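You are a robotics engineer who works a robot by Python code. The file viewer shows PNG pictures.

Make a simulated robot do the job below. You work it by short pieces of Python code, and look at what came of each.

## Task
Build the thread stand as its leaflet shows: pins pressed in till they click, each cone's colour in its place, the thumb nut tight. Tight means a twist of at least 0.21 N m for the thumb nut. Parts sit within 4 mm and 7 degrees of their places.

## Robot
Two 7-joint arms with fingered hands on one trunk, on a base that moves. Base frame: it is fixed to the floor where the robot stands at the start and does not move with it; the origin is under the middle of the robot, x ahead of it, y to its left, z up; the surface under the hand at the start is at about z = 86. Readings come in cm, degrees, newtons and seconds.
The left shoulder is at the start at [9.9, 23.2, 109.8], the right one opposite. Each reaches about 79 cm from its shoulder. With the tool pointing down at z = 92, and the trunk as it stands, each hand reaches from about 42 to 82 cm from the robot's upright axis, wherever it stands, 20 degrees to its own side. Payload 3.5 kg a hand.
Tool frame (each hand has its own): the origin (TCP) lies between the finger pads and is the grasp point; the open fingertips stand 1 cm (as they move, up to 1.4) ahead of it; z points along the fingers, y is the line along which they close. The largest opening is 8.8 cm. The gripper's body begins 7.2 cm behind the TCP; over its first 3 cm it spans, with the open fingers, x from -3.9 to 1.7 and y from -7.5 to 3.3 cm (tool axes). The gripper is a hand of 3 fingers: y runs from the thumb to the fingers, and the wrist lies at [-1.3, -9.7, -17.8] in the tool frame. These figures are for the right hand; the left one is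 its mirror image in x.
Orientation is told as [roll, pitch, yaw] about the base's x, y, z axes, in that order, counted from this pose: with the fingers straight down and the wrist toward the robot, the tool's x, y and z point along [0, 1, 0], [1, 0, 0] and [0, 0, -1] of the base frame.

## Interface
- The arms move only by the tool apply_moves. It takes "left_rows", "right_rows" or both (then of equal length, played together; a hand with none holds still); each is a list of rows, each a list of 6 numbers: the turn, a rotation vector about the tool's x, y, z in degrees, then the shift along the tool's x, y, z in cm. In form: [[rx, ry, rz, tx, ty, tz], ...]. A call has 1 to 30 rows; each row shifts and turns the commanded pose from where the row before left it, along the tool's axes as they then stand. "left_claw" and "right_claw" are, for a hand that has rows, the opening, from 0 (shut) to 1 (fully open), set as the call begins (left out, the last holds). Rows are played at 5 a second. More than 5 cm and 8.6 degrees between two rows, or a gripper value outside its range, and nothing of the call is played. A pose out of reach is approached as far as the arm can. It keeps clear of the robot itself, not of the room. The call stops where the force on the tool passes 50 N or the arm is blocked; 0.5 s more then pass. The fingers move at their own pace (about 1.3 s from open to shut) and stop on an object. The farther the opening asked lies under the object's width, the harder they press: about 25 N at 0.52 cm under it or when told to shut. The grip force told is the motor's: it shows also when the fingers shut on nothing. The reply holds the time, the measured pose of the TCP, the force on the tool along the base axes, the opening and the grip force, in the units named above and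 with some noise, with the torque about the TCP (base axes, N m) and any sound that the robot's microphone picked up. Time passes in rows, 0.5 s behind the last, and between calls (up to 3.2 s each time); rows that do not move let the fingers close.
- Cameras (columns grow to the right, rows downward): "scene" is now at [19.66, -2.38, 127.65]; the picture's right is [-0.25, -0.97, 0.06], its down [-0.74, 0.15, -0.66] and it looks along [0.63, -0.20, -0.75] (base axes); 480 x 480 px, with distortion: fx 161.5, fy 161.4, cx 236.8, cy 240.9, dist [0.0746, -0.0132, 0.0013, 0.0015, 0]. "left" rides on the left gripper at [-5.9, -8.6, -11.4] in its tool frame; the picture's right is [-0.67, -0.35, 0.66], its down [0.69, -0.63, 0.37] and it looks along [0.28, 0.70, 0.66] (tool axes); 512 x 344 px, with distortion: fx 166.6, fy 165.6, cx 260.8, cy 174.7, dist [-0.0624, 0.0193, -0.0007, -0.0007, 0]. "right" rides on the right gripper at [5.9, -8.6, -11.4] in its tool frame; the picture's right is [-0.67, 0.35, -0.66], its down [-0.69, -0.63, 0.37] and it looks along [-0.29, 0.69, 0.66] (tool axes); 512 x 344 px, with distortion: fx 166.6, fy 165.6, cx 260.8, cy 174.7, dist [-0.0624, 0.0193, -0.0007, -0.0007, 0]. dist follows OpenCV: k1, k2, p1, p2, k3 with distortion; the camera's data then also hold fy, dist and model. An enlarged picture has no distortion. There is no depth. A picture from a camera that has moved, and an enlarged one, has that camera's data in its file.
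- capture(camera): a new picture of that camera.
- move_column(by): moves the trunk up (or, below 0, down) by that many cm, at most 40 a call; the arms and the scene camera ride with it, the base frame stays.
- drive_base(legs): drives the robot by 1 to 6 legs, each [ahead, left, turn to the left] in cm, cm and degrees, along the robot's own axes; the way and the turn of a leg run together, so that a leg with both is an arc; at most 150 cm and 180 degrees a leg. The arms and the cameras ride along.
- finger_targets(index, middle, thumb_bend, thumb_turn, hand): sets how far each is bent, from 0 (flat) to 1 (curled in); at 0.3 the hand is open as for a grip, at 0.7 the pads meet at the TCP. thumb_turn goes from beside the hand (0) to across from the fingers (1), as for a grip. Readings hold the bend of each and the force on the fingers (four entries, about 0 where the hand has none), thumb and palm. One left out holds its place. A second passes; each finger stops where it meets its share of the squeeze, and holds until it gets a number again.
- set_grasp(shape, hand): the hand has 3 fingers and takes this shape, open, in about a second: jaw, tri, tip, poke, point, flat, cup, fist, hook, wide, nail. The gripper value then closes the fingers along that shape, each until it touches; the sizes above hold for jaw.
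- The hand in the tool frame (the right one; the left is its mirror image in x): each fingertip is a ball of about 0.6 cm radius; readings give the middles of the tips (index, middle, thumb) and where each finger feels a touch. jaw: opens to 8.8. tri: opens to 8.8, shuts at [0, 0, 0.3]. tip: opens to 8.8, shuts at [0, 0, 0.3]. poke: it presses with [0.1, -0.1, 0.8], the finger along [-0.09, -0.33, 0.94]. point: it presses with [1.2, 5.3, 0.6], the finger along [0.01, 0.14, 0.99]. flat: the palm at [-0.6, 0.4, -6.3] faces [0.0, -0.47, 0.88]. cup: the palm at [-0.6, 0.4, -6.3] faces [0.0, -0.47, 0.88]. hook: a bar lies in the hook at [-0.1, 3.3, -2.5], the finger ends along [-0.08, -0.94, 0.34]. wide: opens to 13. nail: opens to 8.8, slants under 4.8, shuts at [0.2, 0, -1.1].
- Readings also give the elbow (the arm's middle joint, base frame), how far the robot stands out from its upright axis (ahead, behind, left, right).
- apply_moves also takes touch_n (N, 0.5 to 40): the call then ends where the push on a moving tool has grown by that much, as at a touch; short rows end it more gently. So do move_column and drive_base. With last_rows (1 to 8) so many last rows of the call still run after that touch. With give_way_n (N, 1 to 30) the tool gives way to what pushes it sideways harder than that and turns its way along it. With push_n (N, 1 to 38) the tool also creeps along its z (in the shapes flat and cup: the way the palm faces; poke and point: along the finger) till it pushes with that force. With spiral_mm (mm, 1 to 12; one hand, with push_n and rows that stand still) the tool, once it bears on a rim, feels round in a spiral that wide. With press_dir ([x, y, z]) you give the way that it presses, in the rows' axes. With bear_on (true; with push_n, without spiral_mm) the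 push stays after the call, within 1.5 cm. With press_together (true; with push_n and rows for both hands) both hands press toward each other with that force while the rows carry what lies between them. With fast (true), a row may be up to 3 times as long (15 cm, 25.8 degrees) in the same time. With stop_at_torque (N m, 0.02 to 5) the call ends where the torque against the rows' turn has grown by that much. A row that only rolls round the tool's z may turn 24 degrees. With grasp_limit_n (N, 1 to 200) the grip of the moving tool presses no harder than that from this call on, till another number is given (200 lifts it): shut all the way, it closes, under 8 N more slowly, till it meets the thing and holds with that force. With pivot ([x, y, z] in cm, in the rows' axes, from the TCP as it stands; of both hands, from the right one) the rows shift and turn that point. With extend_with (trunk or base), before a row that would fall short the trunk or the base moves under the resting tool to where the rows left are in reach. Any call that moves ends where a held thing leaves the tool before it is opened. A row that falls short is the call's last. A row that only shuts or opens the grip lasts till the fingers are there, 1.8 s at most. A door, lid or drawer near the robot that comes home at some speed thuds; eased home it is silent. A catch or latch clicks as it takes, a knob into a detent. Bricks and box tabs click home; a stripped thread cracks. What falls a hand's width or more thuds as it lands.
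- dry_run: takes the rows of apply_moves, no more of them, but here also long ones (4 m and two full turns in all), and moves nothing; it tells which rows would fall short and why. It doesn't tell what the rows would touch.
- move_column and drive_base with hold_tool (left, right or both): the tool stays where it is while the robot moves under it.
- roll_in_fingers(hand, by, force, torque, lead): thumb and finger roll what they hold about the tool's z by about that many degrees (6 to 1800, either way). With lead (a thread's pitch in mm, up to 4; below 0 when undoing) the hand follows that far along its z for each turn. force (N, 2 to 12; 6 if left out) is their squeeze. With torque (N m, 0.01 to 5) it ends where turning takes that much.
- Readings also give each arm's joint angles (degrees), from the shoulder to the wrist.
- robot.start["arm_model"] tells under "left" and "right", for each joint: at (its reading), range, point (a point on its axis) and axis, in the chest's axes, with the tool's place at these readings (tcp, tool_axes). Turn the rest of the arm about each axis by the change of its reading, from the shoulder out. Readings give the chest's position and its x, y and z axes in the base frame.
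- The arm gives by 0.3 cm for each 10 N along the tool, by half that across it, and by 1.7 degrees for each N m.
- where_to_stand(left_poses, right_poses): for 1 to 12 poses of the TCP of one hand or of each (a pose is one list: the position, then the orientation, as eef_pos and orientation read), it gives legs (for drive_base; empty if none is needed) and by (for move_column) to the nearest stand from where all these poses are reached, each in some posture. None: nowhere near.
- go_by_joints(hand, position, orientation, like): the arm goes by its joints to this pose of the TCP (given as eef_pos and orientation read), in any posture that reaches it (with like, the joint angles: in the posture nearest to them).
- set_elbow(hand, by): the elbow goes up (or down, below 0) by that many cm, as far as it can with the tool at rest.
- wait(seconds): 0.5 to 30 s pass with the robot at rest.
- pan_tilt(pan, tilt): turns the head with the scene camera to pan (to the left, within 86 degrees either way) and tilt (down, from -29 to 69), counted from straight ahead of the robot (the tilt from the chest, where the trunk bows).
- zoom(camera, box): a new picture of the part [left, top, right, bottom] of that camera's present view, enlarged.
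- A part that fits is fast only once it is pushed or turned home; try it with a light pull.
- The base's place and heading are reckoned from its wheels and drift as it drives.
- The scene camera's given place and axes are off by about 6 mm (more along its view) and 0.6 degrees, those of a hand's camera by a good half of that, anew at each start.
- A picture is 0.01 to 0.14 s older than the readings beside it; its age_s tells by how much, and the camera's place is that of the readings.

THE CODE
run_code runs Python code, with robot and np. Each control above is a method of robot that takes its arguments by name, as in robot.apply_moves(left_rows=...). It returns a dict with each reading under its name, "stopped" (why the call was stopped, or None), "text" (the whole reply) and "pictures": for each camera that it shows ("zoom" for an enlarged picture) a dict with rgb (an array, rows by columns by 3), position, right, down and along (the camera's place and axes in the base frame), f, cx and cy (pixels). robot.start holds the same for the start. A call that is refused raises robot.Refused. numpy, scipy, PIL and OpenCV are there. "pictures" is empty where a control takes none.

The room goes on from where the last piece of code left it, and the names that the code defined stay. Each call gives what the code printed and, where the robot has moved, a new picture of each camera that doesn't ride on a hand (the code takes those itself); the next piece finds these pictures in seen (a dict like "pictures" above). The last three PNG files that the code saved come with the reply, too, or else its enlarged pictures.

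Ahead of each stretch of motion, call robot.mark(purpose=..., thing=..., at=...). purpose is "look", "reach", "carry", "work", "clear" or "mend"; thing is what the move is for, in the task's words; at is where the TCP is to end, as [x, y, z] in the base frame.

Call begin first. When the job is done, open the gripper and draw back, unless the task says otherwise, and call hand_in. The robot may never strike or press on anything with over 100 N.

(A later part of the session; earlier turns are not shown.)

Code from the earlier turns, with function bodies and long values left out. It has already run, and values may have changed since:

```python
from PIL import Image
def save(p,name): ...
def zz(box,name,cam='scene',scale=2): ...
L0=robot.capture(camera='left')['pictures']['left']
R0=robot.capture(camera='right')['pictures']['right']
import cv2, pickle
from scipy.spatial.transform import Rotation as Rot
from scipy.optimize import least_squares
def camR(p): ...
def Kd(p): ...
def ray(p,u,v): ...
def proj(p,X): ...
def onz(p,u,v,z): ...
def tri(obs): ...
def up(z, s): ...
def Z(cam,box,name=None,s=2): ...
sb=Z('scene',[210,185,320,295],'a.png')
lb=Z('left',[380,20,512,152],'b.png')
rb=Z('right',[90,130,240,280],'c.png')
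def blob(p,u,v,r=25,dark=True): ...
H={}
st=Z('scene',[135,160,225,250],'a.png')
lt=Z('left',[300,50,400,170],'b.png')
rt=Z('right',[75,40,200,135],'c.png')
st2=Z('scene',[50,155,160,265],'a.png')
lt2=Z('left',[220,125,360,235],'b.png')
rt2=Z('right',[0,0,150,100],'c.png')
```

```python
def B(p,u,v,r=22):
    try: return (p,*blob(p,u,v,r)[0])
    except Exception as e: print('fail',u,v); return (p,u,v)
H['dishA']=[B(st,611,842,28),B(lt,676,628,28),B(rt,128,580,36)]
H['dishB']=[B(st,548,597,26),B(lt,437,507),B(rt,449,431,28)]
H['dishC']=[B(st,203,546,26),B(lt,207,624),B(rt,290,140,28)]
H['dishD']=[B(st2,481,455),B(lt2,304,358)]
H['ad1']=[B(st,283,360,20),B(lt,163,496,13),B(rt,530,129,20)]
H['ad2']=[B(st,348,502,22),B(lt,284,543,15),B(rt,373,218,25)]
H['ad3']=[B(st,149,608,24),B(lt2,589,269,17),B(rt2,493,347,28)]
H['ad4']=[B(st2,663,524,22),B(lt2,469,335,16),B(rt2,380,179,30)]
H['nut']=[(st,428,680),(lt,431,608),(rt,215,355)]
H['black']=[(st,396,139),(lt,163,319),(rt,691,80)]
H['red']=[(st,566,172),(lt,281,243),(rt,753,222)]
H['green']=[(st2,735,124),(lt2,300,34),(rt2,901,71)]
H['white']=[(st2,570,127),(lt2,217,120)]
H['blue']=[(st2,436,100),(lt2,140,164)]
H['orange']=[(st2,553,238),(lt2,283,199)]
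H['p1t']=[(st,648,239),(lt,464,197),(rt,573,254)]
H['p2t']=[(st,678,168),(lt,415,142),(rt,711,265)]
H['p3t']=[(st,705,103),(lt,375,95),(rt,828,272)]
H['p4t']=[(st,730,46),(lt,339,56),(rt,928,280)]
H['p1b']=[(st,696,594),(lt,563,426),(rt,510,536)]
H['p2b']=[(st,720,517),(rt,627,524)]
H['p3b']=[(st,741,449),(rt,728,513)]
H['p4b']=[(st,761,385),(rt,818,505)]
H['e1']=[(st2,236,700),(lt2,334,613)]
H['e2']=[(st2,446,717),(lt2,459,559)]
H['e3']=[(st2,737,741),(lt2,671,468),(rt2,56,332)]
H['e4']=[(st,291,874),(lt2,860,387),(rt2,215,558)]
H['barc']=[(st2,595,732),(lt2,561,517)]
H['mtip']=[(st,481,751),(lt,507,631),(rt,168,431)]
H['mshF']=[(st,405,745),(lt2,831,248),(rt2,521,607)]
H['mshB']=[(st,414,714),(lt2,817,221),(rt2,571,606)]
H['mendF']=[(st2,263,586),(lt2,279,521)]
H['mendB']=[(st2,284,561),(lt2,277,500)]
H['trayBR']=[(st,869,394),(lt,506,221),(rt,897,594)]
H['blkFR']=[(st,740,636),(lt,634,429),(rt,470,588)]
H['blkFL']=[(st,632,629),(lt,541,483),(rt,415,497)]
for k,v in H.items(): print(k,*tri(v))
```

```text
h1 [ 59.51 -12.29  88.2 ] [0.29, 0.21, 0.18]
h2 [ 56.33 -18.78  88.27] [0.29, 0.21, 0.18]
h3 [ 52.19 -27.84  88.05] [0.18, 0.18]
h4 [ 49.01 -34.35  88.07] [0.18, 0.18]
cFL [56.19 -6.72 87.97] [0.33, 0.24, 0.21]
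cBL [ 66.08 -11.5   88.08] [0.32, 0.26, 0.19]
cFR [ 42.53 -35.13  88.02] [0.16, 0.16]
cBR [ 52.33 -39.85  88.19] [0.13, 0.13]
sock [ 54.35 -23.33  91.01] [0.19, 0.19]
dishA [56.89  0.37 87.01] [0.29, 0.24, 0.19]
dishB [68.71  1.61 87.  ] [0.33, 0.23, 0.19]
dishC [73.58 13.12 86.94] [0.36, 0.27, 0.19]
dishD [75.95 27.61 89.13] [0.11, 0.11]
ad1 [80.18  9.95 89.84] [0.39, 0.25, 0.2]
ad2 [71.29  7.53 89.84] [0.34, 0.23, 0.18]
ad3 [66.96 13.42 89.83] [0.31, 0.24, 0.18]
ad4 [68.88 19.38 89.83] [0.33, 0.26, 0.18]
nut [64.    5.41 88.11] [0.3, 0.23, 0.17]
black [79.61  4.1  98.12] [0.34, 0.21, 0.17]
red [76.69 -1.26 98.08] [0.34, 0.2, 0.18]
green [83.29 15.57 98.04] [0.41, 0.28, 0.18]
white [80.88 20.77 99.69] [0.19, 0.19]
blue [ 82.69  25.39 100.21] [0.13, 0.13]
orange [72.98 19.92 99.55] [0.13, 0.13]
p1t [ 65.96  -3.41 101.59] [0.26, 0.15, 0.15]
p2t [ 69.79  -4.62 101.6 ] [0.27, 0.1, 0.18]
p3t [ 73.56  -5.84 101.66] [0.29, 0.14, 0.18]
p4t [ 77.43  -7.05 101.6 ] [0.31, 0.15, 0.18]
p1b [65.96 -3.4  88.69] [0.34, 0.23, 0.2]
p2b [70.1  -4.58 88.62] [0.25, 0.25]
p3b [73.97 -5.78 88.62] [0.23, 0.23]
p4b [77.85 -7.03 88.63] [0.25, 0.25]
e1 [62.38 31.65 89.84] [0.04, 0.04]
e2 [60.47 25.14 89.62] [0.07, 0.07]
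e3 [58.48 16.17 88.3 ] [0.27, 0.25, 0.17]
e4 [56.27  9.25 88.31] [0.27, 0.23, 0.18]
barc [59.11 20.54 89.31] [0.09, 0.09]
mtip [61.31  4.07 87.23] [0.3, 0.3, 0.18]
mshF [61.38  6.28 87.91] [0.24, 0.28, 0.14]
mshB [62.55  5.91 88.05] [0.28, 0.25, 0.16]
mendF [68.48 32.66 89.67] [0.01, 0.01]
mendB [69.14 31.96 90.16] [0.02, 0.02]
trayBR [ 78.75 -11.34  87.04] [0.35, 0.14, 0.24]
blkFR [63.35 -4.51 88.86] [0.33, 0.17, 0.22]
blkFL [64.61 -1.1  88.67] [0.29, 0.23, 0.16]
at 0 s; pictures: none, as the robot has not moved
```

```python
for p in (sb,st,st2): p['cam']='scene'
for p in (lb,lt,lt2): p['cam']='left'
for p in (rb,rt,rt2): p['cam']='right'
CAL={c:np.zeros(6) for c in ('scene','left','right')}
def corr(p,cal=None):
    c=(cal or CAL)[p['cam']]; R=camR(p); U,S,Vt=np.linalg.svd(R); R=U@Vt
    q=dict(p); q['position']=np.array(p['position'])+R.T@c[:3]
    R2=Rot.from_rotvec(np.radians(c[3:])).as_matrix().T@R
    q['right'],q['down'],q['along']=R2; return q
def Z(cam,box,name=None,s=2):
    z=up(robot.zoom(camera=cam,box=[int(round(b)) for b in box])['pictures']['zoom'],s); z['cam']=cam
    if name: save(z,name)
    return z
def bundle(H,extra=None,sig=1.2,W={}):
    names=list(H); X0=np.array([tri(H[n])[0] for n in names])
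    cams=['scene','left','right']
    obs=[]
    for i,n in enumerate(names):
        for p,u,v in H[n]:
            o,w=ray(p,u,v); R=camR(p); U,S,Vt=np.linalg.svd(R); R=U@Vt; wc=camR(p)@w
            obs.append((i,cams.index(p['cam']),np.array(p['position']),R,wc[:2]/wc[2],p['f']/W.get(n,sig)))
    I=np.array([o[0] for o in obs]);C=np.array([o[1] for o in obs]);O=np.array([o[2] for o in obs]);RR=np.array([o[3] for o in obs]);UV=np.array([o[4] for o in obs]);F=np.array([o[5] for o in obs])
    def res(x):
        c=x[:18].reshape(3,6); X=x[18:].reshape(-1,3)
        dR=Rot.from_rotvec(np.radians(c[:,3:])).as_matrix()
        Y=np.einsum('nij,nj->ni',RR,X[I]-O)-c[C,:3]; Y=np.einsum('nji,nj->ni',dR[C],Y)
        r=[((Y[:,:2]/Y[:,2:]-UV)*F[:,None]).ravel()]
        r.append(c[0]/[.4,.4,.7,.45,.45,.45]); r.append(c[1]/[.22,.22,.35,.25,.25,.25]); r.append(c[2]/[.22,.22,.35,.25,.25,.25])
        if extra: r.append(np.array(extra(dict(zip(names,X)))))
        return np.concatenate(r)
    s=least_squares(res,np.r_[np.zeros(18),X0.ravel()],loss='soft_l1',f_scale=1.5)
    rr=res(s.x)[:2*len(obs)].reshape(-1,2)
    bad=[(names[I[k]],cams[C[k]],rr[k].round(1)) for k in range(len(obs)) if np.abs(rr[k]).max()>2.2]
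    return dict(zip(cams,s.x[:18].reshape(3,6))),dict(zip(names,s.x[18:].reshape(-1,3))),np.sqrt((rr**2).mean()),bad
groups=[['h1','h2','h3','h4','cFL','cBL','cFR','cBR'],['dishA','dishB','dishC','dishD'],['ad1','ad2','ad3','ad4'],['black','red','green','white','blue','orange'],['p1t','p2t','p3t','p4t'],['e1','e2','e3','e4'],['mshF','mshB','mendF','mendB']]
def ex(P):
    r=[]
    for g in groups:
        g=[n for n in g if n in P]
        if len(g)<2: continue
        z=np.array([P[n][2] for n in g]); r+=list((z-z.mean())/0.03)
    for i in '1234':
        if 'p'+i+'t' in P and 'p'+i+'b' in P: r+=list((P['p'+i+'t']-P['p'+i+'b'])[:2]/0.4)
    return r
CAL,P,rms,bad=bundle(H,ex)
print(CAL,rms,bad)
for k,v in P.items(): print(k,v)
```

```text
{'scene': array([ 0.01, -0.04, -0.23, -0.48,  0.12, -0.07]), 'left': array([ 0.05, -0.02,  0.21,  0.01, -0.37,  0.12]), 'right': array([ 0.  , -0.01, -0.18,  0.04,  0.07, -0.05])} 0.4941528324640549 [('mshF', 'scene', array([-2.4, -1.1]))]
h1 [ 59.82 -12.27  87.55]
h2 [ 56.62 -18.87  87.55]
h3 [ 52.19 -28.02  87.54]
h4 [ 48.98 -34.62  87.54]
cFL [56.38 -6.6  87.52]
cBL [ 66.39 -11.45  87.53]
cFR [ 42.41 -35.41  87.54]
cBR [ 52.4  -40.29  87.54]
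sock [ 54.35 -23.42  90.6 ]
dishA [57.1   0.55 86.47]
dishB [69.03  1.8  86.47]
dishC [73.91 13.4  86.47]
dishD [78.97 29.31 86.47]
ad1 [80.54 10.19 89.42]
ad2 [71.57  7.76 89.42]
ad3 [67.21 13.7  89.42]
ad4 [69.14 19.71 89.43]
nut [64.25  5.63 87.63]
black [79.89  4.28 97.81]
red [76.94 -1.12 97.79]
green [83.53 15.79 97.8 ]
white [84.11 21.92 97.8 ]
blue [87.15 27.31 97.8 ]
orange [75.48 20.95 97.81]
p1t [ 66.14  -3.29 101.33]
p2t [ 70.    -4.51 101.33]
p3t [ 73.85  -5.73 101.35]
p4t [ 77.7   -6.96 101.32]
p1b [66.27 -3.27 88.17]
p2b [70.22 -4.5  88.18]
p3b [74.12 -5.71 88.16]
p4b [78.05 -6.97 88.15]
e1 [63.97 33.2  87.85]
e2 [61.77 26.21 87.85]
e3 [58.67 16.5  87.85]
e4 [56.45  9.51 87.85]
barc [60.25 21.34 87.64]
mtip [61.56  4.27 86.74]
mshF [61.57  6.49 87.52]
mshB [62.81  6.14 87.54]
mendF [70.52 34.39 87.53]
mendB [71.78 34.04 87.53]
trayBR [ 79.28 -11.3   86.39]
blkFR [63.62 -4.37 88.37]
blkFL [64.88 -0.94 88.18]
at 0 s; pictures: none, as the robot has not moved
```

```python
hr=Z('scene',[310,0,480,170],'a.png')
hl=Z('scene',[0,70,150,220],'b.png')
AM=robot.start['arm_model']
S=robot.start
def chestT(s):
    T=np.eye(4); A=np.array(s['chest axes']).T; U,_,Vt=np.linalg.svd(A); T[:3,:3]=U@Vt; T[:3,3]=s['chest position']; return T
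def fk(hand,q,allp=False):
    m=AM[hand]; T=np.eye(4); pts=[]; axs=[]
    for i in range(7):
        a=np.array(m['axis'][i]); a=a/np.linalg.norm(a); p=np.array(m['point'][i])
        pts.append(T[:3,:3]@p+T[:3,3]); axs.append(T[:3,:3]@a)
        th=np.radians(q[i]-m['at'][i]); K=np.array([[0,-a[2],a[1]],[a[2],0,-a[0]],[-a[1],a[0],0]])
        R=np.eye(3)+np.sin(th)*K+(1-np.cos(th))*K@K
        E=np.eye(4);E[:3,:3]=R;E[:3,3]=p-R@p; T=T@E
    M=np.eye(4); A=np.array(m['tool_axes']).T; U,_,Vt=np.linalg.svd(A); M[:3,:3]=U@Vt; M[:3,3]=m['tcp']
    return (T@M,np.array(pts),np.array(axs)) if allp else T@M
for h in ('left','right'):
    T,pts,axs=fk(h,S[h+'_joint angles'],True); print((chestT(S)@T))
    T,pts,axs=fk(h,np.zeros(7),True); print(T);print(pts);print(axs)
print(onz(corr(sb),0,703,85.7),onz(corr(sb),959,779,85.7),onz(corr(st2),0,858,85.7))
print(tri([(corr(sb),677,140),(corr(rb),880,299)]))
print(tri([(corr(sb),880,636),(corr(rb),535,664)]),tri([(corr(sb),49,474),(corr(lb),454,616)]))
```

```text
[[  0.     1.     0.    47.7 ]
 [  1.    -0.    -0.    15.72]
 [ -0.     0.    -1.   113.8 ]
 [  0.     0.     0.     1.  ]]
[[  0.     0.8   -0.6    0.93]
 [  1.    -0.    -0.    22.77]
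 [ -0.    -0.6   -0.8  -78.7 ]
 [  0.     0.     0.     1.  ]]
[[  3.61  17.35   0.05]
 [  3.61  24.09   0.05]
 [  3.65  24.09  -8.99]
 [  6.61  24.08 -30.06]
 [  3.75  24.06 -39.22]
 [  3.82  24.05 -58.66]
 [  3.84  24.04 -64.16]]
[[ 0.   -0.96 -0.3 ]
 [ 1.   -0.    0.  ]
 [-0.    0.    1.  ]
 [-0.   -1.    0.  ]
 [-0.    0.    1.  ]
 [-0.   -0.87  0.5 ]
 [-0.    0.    1.  ]]
[[  0.     1.     0.    47.19]
 [  1.    -0.     0.   -29.45]
 [  0.     0.    -1.   119.27]
 [  0.     0.     0.     1.  ]]
[[  0.     0.8   -0.6    0.9 ]
 [  1.    -0.    -0.   -22.75]
 [ -0.    -0.6   -0.8  -78.66]
 [  0.     0.     0.     1.  ]]
[[  3.61 -17.25   0.07]
 [  3.61 -23.99   0.08]
 [  3.64 -23.99  -8.95]
 [  6.6  -24.01 -30.03]
 [  3.74 -24.01 -39.18]
 [  3.81 -24.01 -58.62]
 [  3.82 -24.02 -64.12]]
[[-0.   -0.96  0.3 ]
 [-1.    0.   -0.  ]
 [ 0.   -0.   -1.  ]
 [-0.   -1.    0.  ]
 [ 0.   -0.   -1.  ]
 [ 0.   -0.87 -0.5 ]
 [ 0.   -0.   -1.  ]]
[46.32 -3.28 85.7 ] [ 36.36 -34.85  85.7 ] [60.04 40.07 85.7 ]
(array([ 72.77, -41.76,  85.46]), [0.07, 0.07])
(array([ 42.4 , -35.51,  85.54]), [0.05, 0.05]) (array([56.4 , -6.63, 85.58]), [0.01, 0.01])
at 0 s; pictures: a.png, b.png
```

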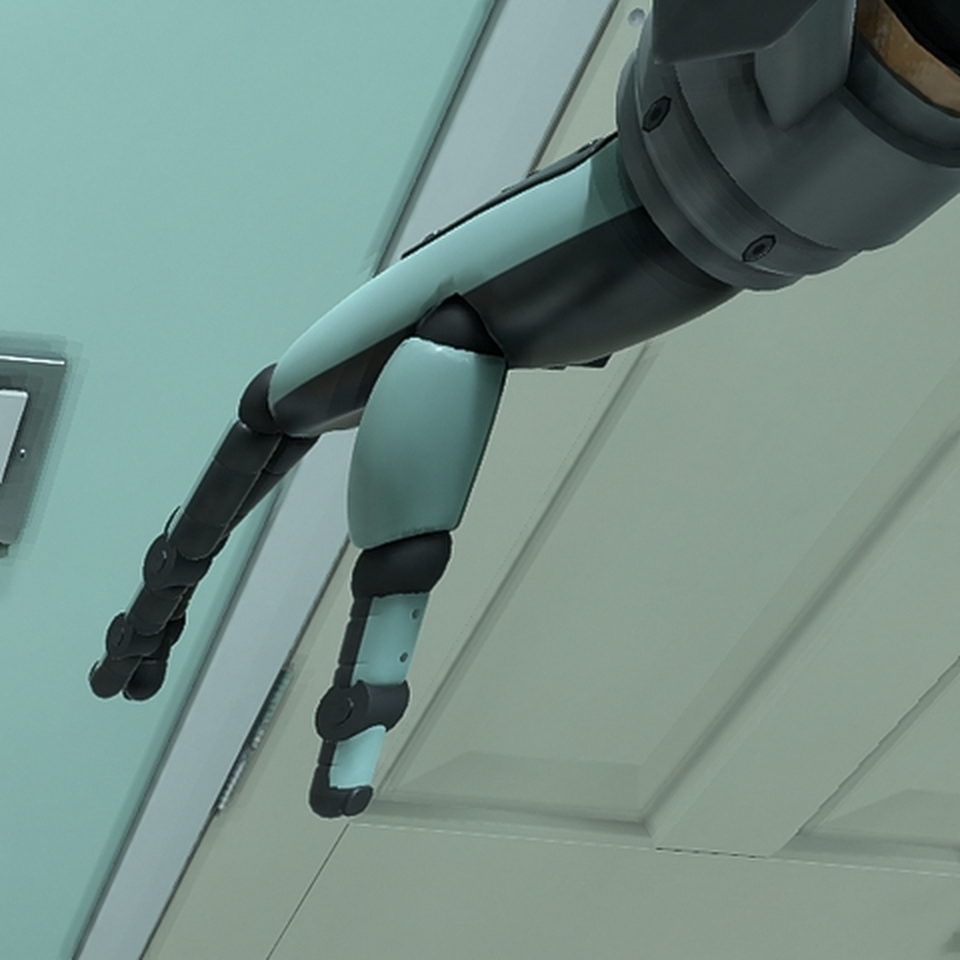

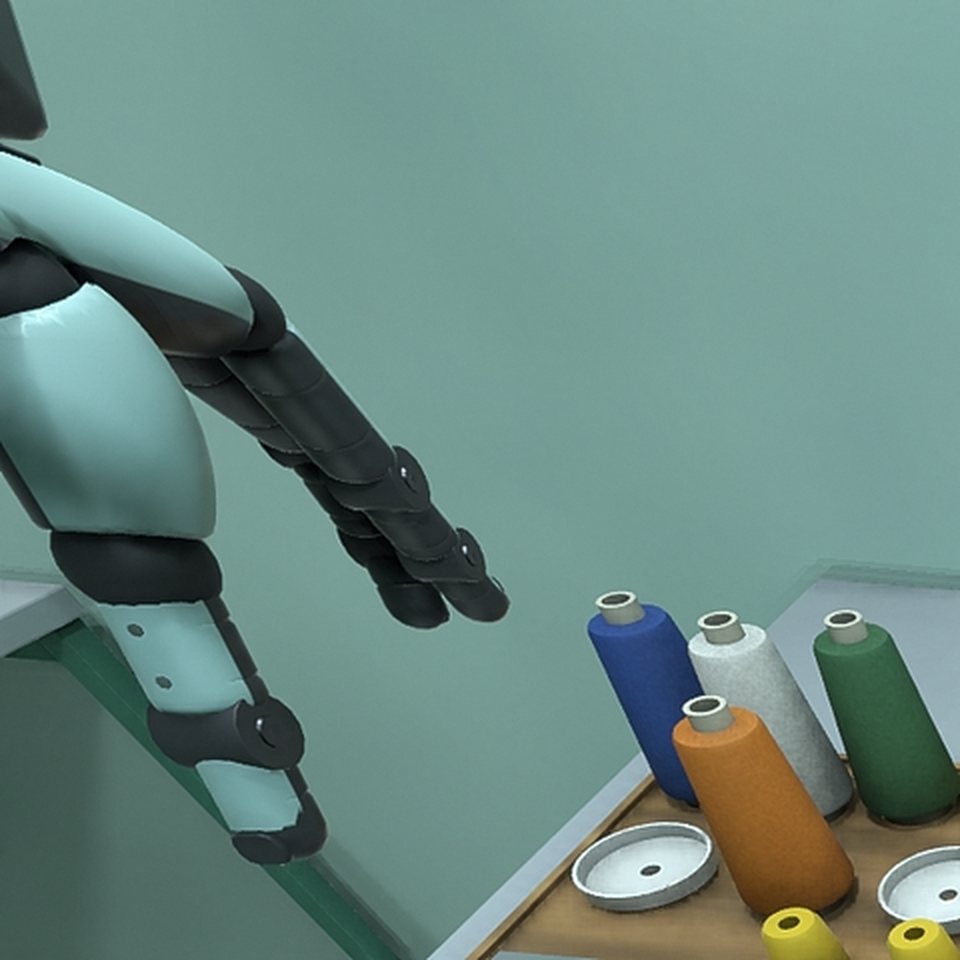

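```python
R0m=np.array([[0,1,0],[1,0,0],[0,0,-1.]]).T
def ori2R(o): return Rot.from_euler('xyz',o,degrees=True).as_matrix()@R0m
def R2ori(R): return Rot.from_matrix(R@R0m.T).as_euler('xyz',degrees=True)
def pose(s,h): return np.array(s[h+'_eef_pos'],float),ori2R(s[h+'_orientation'])
def draw(p,pts,name=None,rad=None,col=(255,0,0),img=None):
    q=corr(p); im=(p['rgb'] if img is None else img).copy()
    for X in np.atleast_2d(pts):
        u=proj(q,X); d=(np.array(X)-q['position'])@q['along']
        if d<=0 or np.abs(u).max()>1e5: continue
        cv2.circle(im,(int(round(u[0])),int(round(u[1]))),2 if rad is None else int(rad*q['f']/d),col,-1 if rad is None else 1)
    if name: Image.fromarray(im).save(name)
    return im
rh=Z('right',[200,110,440,280])
pR,RR=pose(S,'right'); pL,RL=pose(S,'left')
tipsR=pR+np.array(S['right_fingertips'])@RR.T; tipsL=pL+np.array(S['left_fingertips'])@RL.T
draw(hr,tipsR,'a.png',0.6); draw(rh,tipsR,'b.png',0.6); draw(hl,tipsL,'c.png',0.6)
```

```text
at 0 s; pictures: a.png, b.png, c.png
```

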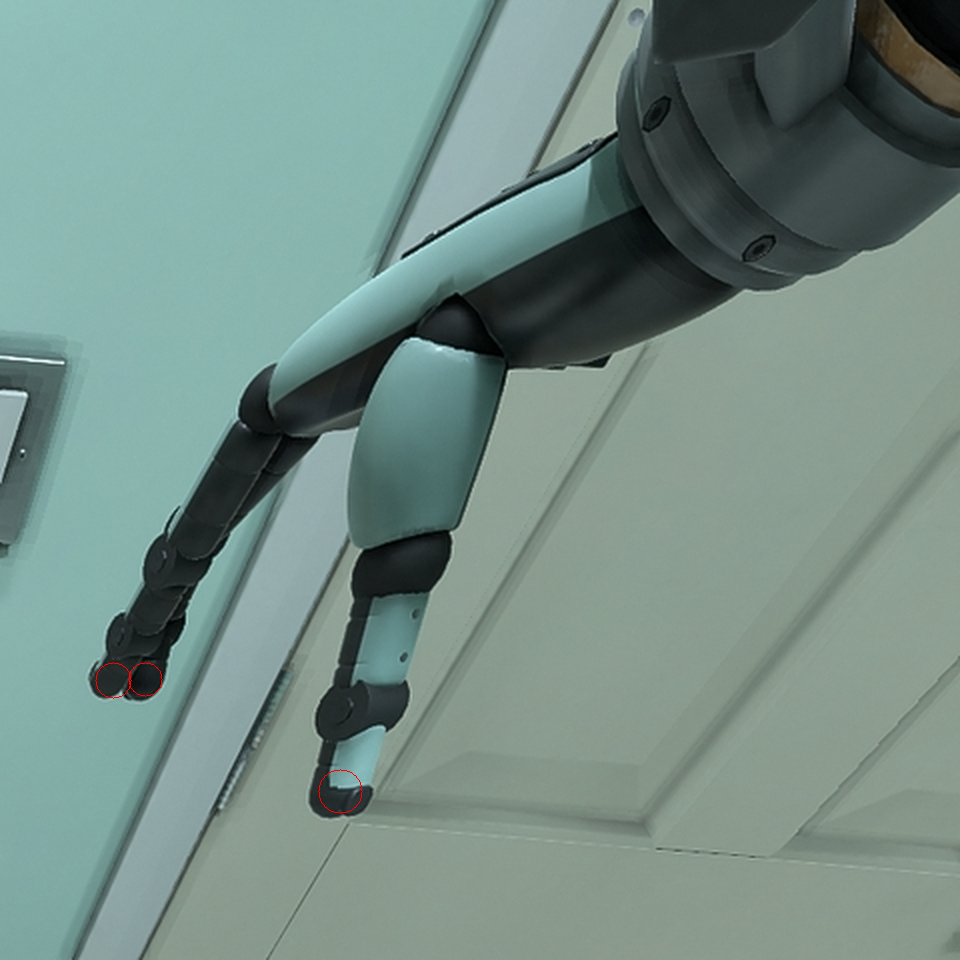

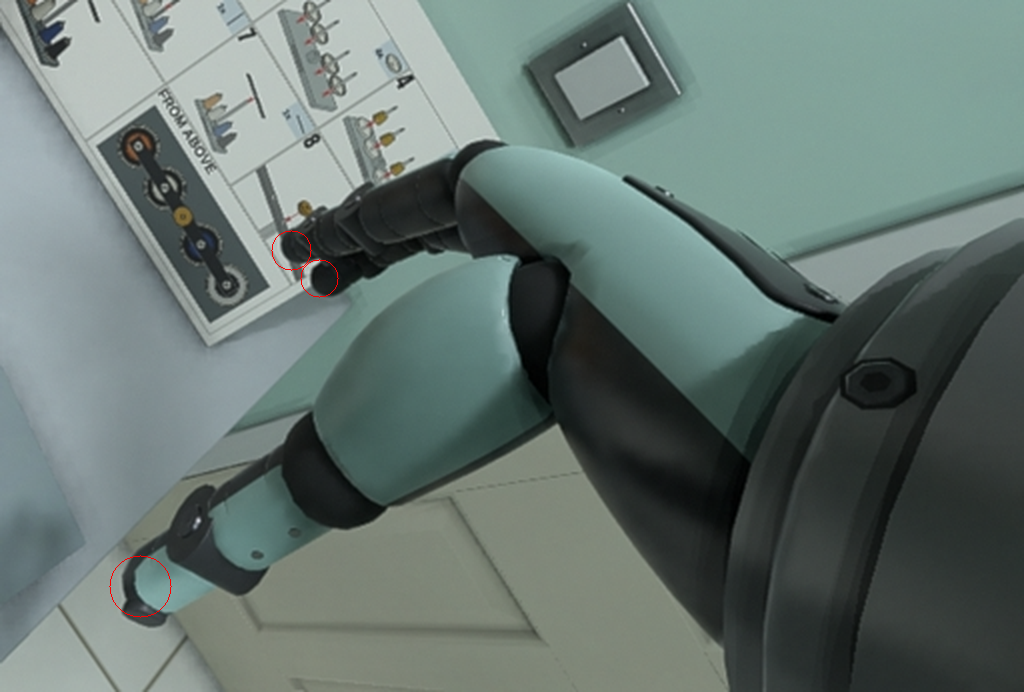

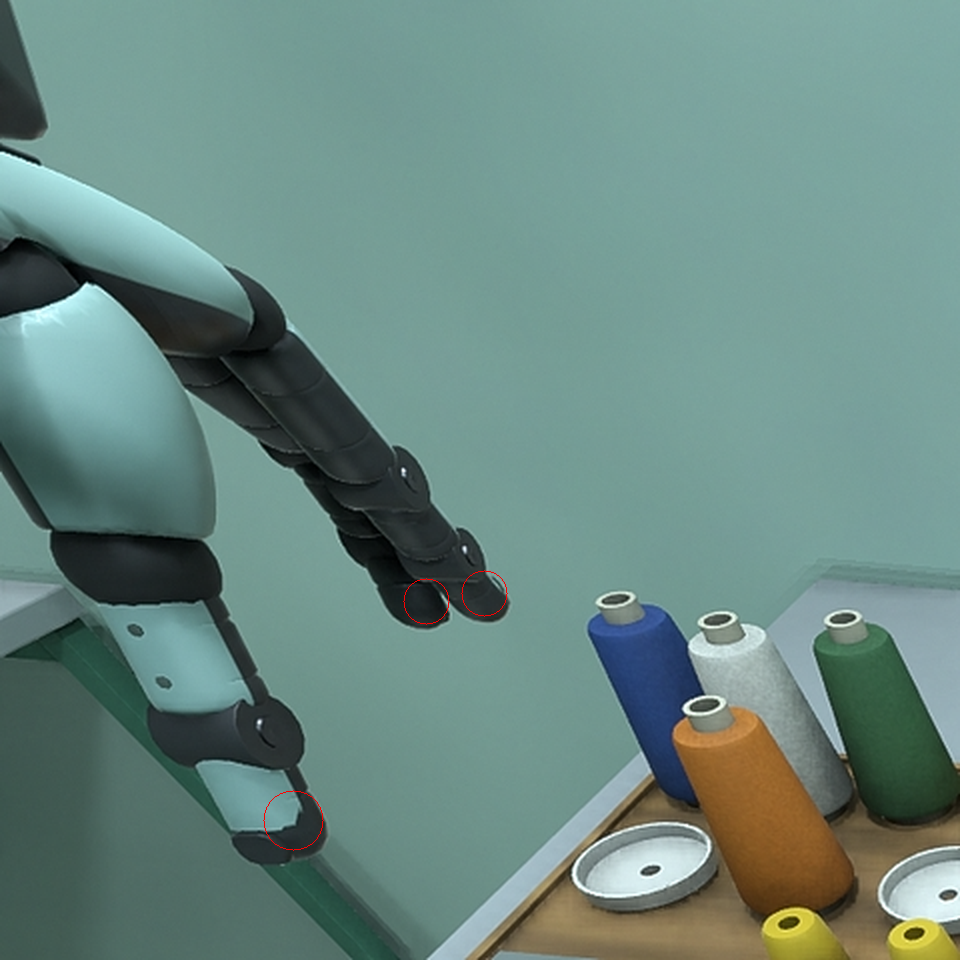

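```python
def T2(obs): return tri([(corr(p),u,v) for p,u,v in obs])
for n,a,b in [('iMCP',(262,400),(485,172)),('iPIP',(158,557),(358,197)),('iDIP',(117,630),(315,216)),('tbase',(457,335),(548,320)),('tMCP',(402,563),(335,467)),('tIP',(341,708),(192,523)),('screw',(657,113),(878,383)),('tmid',(425,440),(430,385))]:
    X,e=T2([(hr,*a),(rh,*b)]); print(n,RR.T@(X-pR),e)
def circ(c,r,z,n=90):
    t=np.linspace(0,2*np.pi,n); return np.c_[c[0]+r*np.cos(t),c[1]+r*np.sin(t),np.full(n,z)]
def drawl(p,curves,name=None,img=None,col=(255,0,0)):
    q=corr(p); im=(p['rgb'] if img is None else img).copy()
    for c in curves:
        c=np.array(c,float)
        if ((c-q['position'])@q['along']).min()<1: continue
        u=proj(q,c)
        if np.abs(u).max()>2e4: continue
        cv2.polylines(im,[np.round(u*16).astype(np.int32)],False,col,1,cv2.LINE_AA,4)
    if name: Image.fromarray(im).save(name)
    return im
def fitcirc(obs,c0):
    # obs: (pic,u,v) on a horizontal circle; unknown x,y,z,r
    rs=[ray(corr(p),u,v) for p,u,v in obs]
    def f(x): return [np.linalg.norm((o+w*(x[2]-o[2])/w[2])[:2]-x[:2])-x[3] for o,w in rs]
    s=least_squares(f,c0); return s.x,np.round(s.fun,2)
print(fitcirc([(st,495,833),(st,721,820),(st,625,746),(st,590,911),(lt,568,632),(lt,790,608),(lt,700,540),(rt,280,597),(rt,80,468),(rt,180,665)],[57,.5,87.3,3.3]))
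cur=[]
for n in ('dishA','dishB','dishC'): cur+=[circ(P[n],3.3,87.35),circ(P[n],3.3,86.25)]
for n in ('ad1','ad2','ad3'): cur+=[circ(P[n],1.2,89.42),circ(P[n],1.7,86.25)]
for n in ('black','red','green'): cur+=[circ(P[n],0.95,97.8),circ(P[n],1.9,96.6),circ(P[n],2.8,87.2)]
cur+=[circ(P['nut'],1.4,87.63),circ(P['nut'],1.4,86.7)]
drawl(st,cur,'a.png');drawl(rt,cur,'b.png');_=drawl(lt,cur,'c.png')
```

```text
iMCP [ 0.58  3.17 -6.62] [0.02, 0.02]
iPIP [ 1.02  4.36 -3.08] [0.02, 0.02]
iDIP [ 0.88  5.14 -1.08] [0.02, 0.02]
tbase [ 0.57 -1.99 -8.22] [0.01, 0.01]
tMCP [ 0.13 -3.29 -4.41] [0.01, 0.01]
tIP [ 0.51 -4.17 -1.57] [0.03, 0.03]
screw [  1.26  -4.63 -11.21] [0.01, 0.01]
tmid [ 0.71 -2.71 -6.56] [0.0, 0.0]
(array([57.11,  0.53, 87.23,  3.38]), array([-0.02,  0.02,  0.03, -0.02, -0.  , -0.02, -0.05, -0.03,  0.02,  0.06]))
at 0 s; pictures: a.png, b.png, c.png
```

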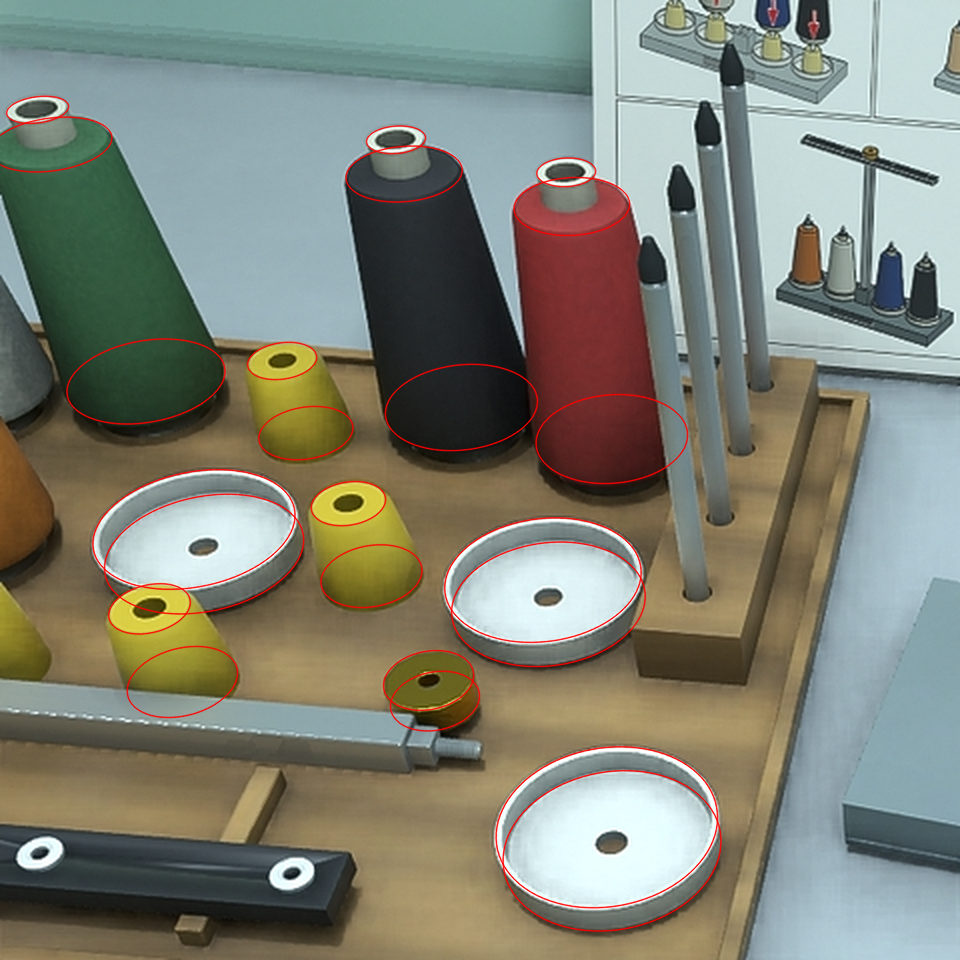

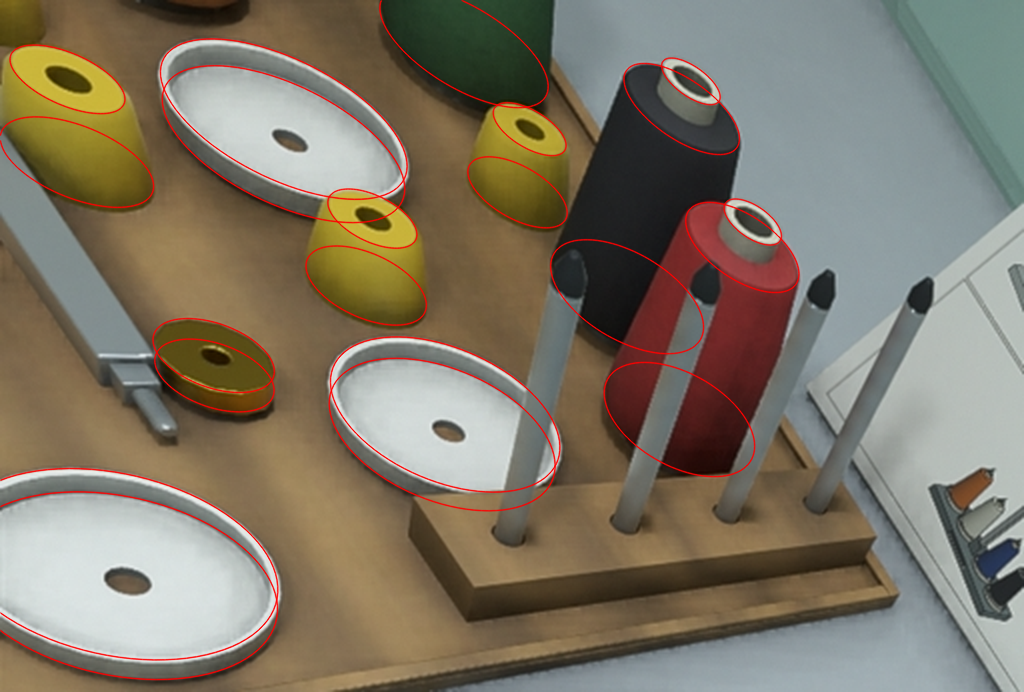

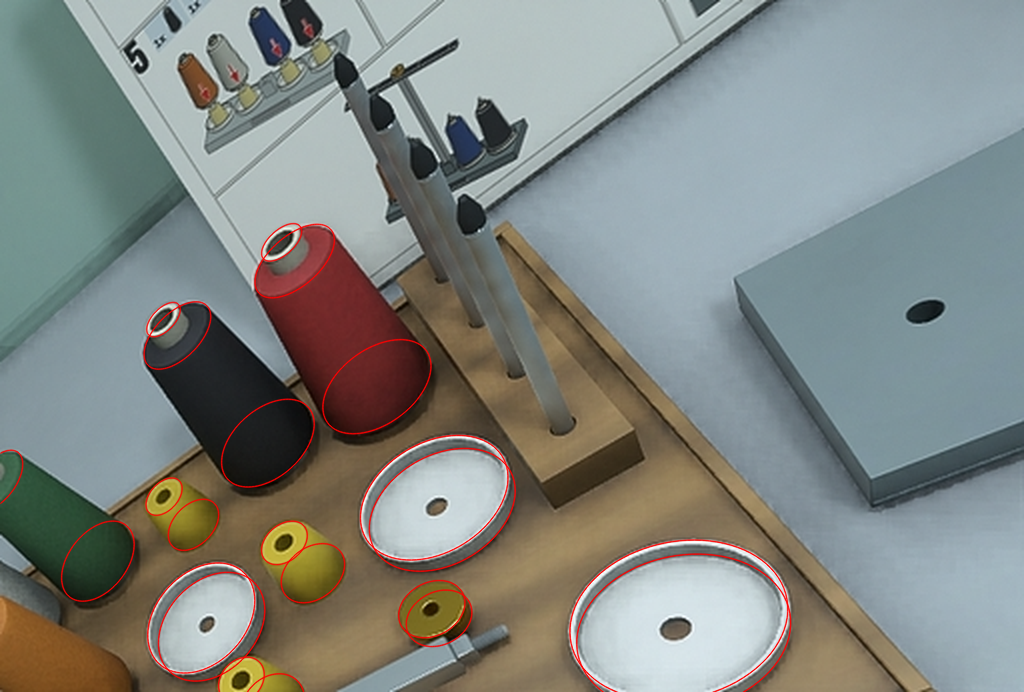

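```python
S0=dict(S['pictures']['scene']); S0['cam']='scene'; L0['cam']='left'; R0['cam']='right'
for n,o in [('leafTL',[(S0,190.5,105.5),(L0,253.5,21),(R0,252,33)]),('leafTR',[(S0,303.5,115.5)]+[(R0,320,145)])]:
    print(n,T2(o)); P[n]=T2(o)[0]
print('leafBL',onz(corr(rt),808,392,85.6))
for z in (20,30,40,50,60,70): print(z,onz(corr(S0),250,373,z),onz(corr(S0),215,382,z),onz(corr(L0),460,310,z),onz(corr(R0),33,295,z))
CH0=chestT(S)
LIM={h:np.array(AM[h]['range']) for h in AM}
def ik(hand,Tc,q0,it=40,w=0.0):
    q=np.array(q0,float); lim=LIM[hand]; mid=lim.mean(1); hr_=(lim[:,1]-lim[:,0])/2
    for k in range(it):
        T,pts,axs=fk(hand,q,True)
        e=np.r_[Tc[:3,3]-T[:3,3],Rot.from_matrix(Tc[:3,:3]@T[:3,:3].T).as_rotvec()*25]
        J=np.r_[np.cross(axs,T[:3,3]-pts).T,axs.T*25]
        if np.linalg.norm(e)<0.03 and (w==0 or k>12): break
        Jp=J.T@np.linalg.inv(J@J.T+1.0*np.eye(6)); dq=Jp@e
        if w and k<it-8:
            g=-((q-mid)/hr_)**7*w; dq+=(np.eye(7)-np.linalg.pinv(J)@J)@g
        m=np.abs(dq).max(); dq*=min(1,0.3/max(m,1e-9))
        q=np.clip(q+np.degrees(dq),lim[:,0],lim[:,1])
    T=fk(hand,q); err=np.linalg.norm(Tc[:3,3]-T[:3,3])+np.linalg.norm(Rot.from_matrix(Tc[:3,:3]@T[:3,:3].T).as_rotvec())*25
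    return q,err
def mkT(p,o):
    T=np.eye(4); T[:3,:3]=ori2R(o) if len(np.shape(o))==1 else o; T[:3,3]=p; return T
def standT(x,y,th):
    T=np.eye(4);T[:3,:3]=Rot.from_euler('z',th,degrees=True).as_matrix();T[:2,3]=x,y; return T
def at(n,z): return [P[n][0],P[n][1],z]
def table(stand,lst):
    Ci=np.linalg.inv(standT(*stand)@CH0)
    for h,n,z,roll,yaws in lst:
        out=[]
        for y in yaws:
            q,e=ik(h,Ci@mkT(at(n,z),[roll*(1 if h=='right' else -1),0,y]),S[h+'_joint angles'],w=0.3)
            mg=np.minimum(q-LIM[h][:,0],LIM[h][:,1]-q)
            out.append('%4d:%s'%(y,('X%.0f'%e if e>0.3 else 'e%3d m%2d(j%d)'%(q[3],mg.min(),mg.argmin()+1)).ljust(13)))
        print(h[0],n.ljust(6),z,roll,' '.join(out))
Y=[-80,-55,-30,-5,20,45]
lst=[('right','p1t',99,0,Y),('right','p4t',99,0,Y),('right','h1',99,0,Y),('right','h4',99,0,Y),('right','h4',89,25,Y),('right','h1',89,25,Y),('right','dishC',87,25,Y),('right','ad1',89,25,Y),('right','black',95,25,Y),('right','sock',118,0,Y),
('left','blue',95,0,Y),('left','blue',95,25,Y),('left','dishD',87,25,Y),('left','h1',89,25,Y),('left','h3',112,25,Y),('left','h3',97,25,Y),('left','barc',87.5,0,Y),('left','sock',117,0,Y),('left','sock',107,90,[-26,64])]
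table((12,8,-17),lst)
```

```text
leafTL (array([ 99.85,  -5.87, 112.17]), [0.19, 0.13, 0.07])
leafTR (array([ 81.37, -42.09, 113.83]), [0.4, 0.4])
leafBL [85.31 -1.17 85.6 ]
20 [ 21.09 -16.13  20.  ] [22.22  1.5  20.  ] [23.72 12.22 20.  ] [ 22.75 -15.    20.  ]
30 [ 20.94 -14.85  30.  ] [21.97  1.14 30.  ] [25.25 12.   30.  ] [ 24.21 -15.77  30.  ]
40 [ 20.8  -13.57  40.  ] [21.72  0.79 40.  ] [26.79 11.77 40.  ] [ 25.68 -16.55  40.  ]
50 [ 20.66 -12.29  50.  ] [21.47  0.43 50.  ] [28.32 11.55 50.  ] [ 27.14 -17.32  50.  ]
60 [ 20.51 -11.02  60.  ] [21.22  0.07 60.  ] [29.86 11.33 60.  ] [ 28.61 -18.1   60.  ]
70 [20.37 -9.74 70.  ] [20.97 -0.28 70.  ] [31.39 11.11 70.  ] [ 30.07 -18.87  70.  ]
r p1t    99 0  -80:e 57 m33(j2)   -55:e 75 m37(j5)   -30:e 87 m34(j5)    -5:e 93 m36(j5)    20:e 93 m23(j7)    45:X8           
r p4t    99 0  -80:X5             -55:X0             -30:e 46 m39(j2)    -5:e 55 m22(j7)    20:X5              45:X33          
r h1     99 0  -80:e 91 m39(j5)   -55:e103 m33(j5)   -30:e111 m30(j5)    -5:e115 m28(j4)    20:e113 m21(j7)    45:X9           
r h4     99 0  -80:e122 m21(j4)   -55:e129 m14(j4)   -30:e130 m13(j4)    -5:e127 m15(j7)    20:X12             45:X32          
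r h4     89 25  -80:X1             -55:e137 m 4(j5)   -30:e130 m13(j4)    -5:e118 m 3(j7)    20:X20             45:X38          
r h1     89 25  -80:e112 m18(j5)   -55:e121 m 8(j5)   -30:e123 m 5(j5)    -5:e117 m25(j5)    20:e106 m13(j7)    45:X18          
r dishC  87 25  -80:X16            -55:e 34 m 8(j2)   -30:e 55 m22(j2)    -5:e 57 m29(j2)    20:e 42 m 5(j7)    45:X27          
r ad1    89 25  -80:X10            -55:X4             -30:e 21 m12(j2)    -5:e 14 m12(j4)    20:X14             45:X32          
r black  95 25  -80:X4             -55:e 33 m20(j2)   -30:e 49 m33(j2)    -5:e 44 m32(j7)    20:X10             45:X33          
r sock   118 0  -80:e 92 m15(j1)   -55:e100 m21(j1)   -30:e105 m29(j7)    -5:e105 m 9(j7)    20:X8              45:X25          
l blue   95 0  -80:X0             -55:e 52 m44(j5)   -30:e 68 m59(j5)    -5:e 76 m67(j4)    20:e 77 m66(j4)    45:e 69 m49(j7) 
l blue   95 25  -80:X10            -55:X3             -30:e 46 m38(j5)    -5:e 71 m55(j5)    20:e 85 m58(j4)    45:e 88 m39(j7) 
l dishD  87 25  -80:e 10 m 8(j4)   -55:e 54 m22(j5)   -30:e 77 m32(j5)    -5:e 95 m48(j4)    20:e106 m37(j4)    45:e110 m23(j7) 
l h1     89 25  -80:e 81 m50(j5)   -55:e 97 m46(j4)   -30:e107 m36(j4)    -5:e110 m27(j7)    20:X5              45:e 90 m 0(j7) 
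l h3     112 25  -80:e 42 m26(j2)   -55:e 64 m34(j2)   -30:e 73 m37(j2)    -5:e 70 m31(j7)    20:e 55 m11(j7)    45:X3           
l h3     97 25  -80:e 57 m27(j2)   -55:e 76 m34(j2)   -30:e 83 m35(j2)    -5:e 80 m21(j7)    20:e 67 m 0(j7)    45:X2           
l barc   87.5 0  -80:e124 m19(j4)   -55:e134 m 9(j4)   -30:e141 m 2(j4)    -5:X1              20:e142 m 1(j4)    45:X5           
l sock   117 0  -80:e 56 m35(j2)   -55:e 61 m37(j2)   -30:e 57 m34(j2)    -5:e 42 m26(j2)    20:X3              45:X14          
l sock   107 90  -26:e105 m38(j4)    64:X70
at 0 s; pictures: none, as the robot has not moved
```

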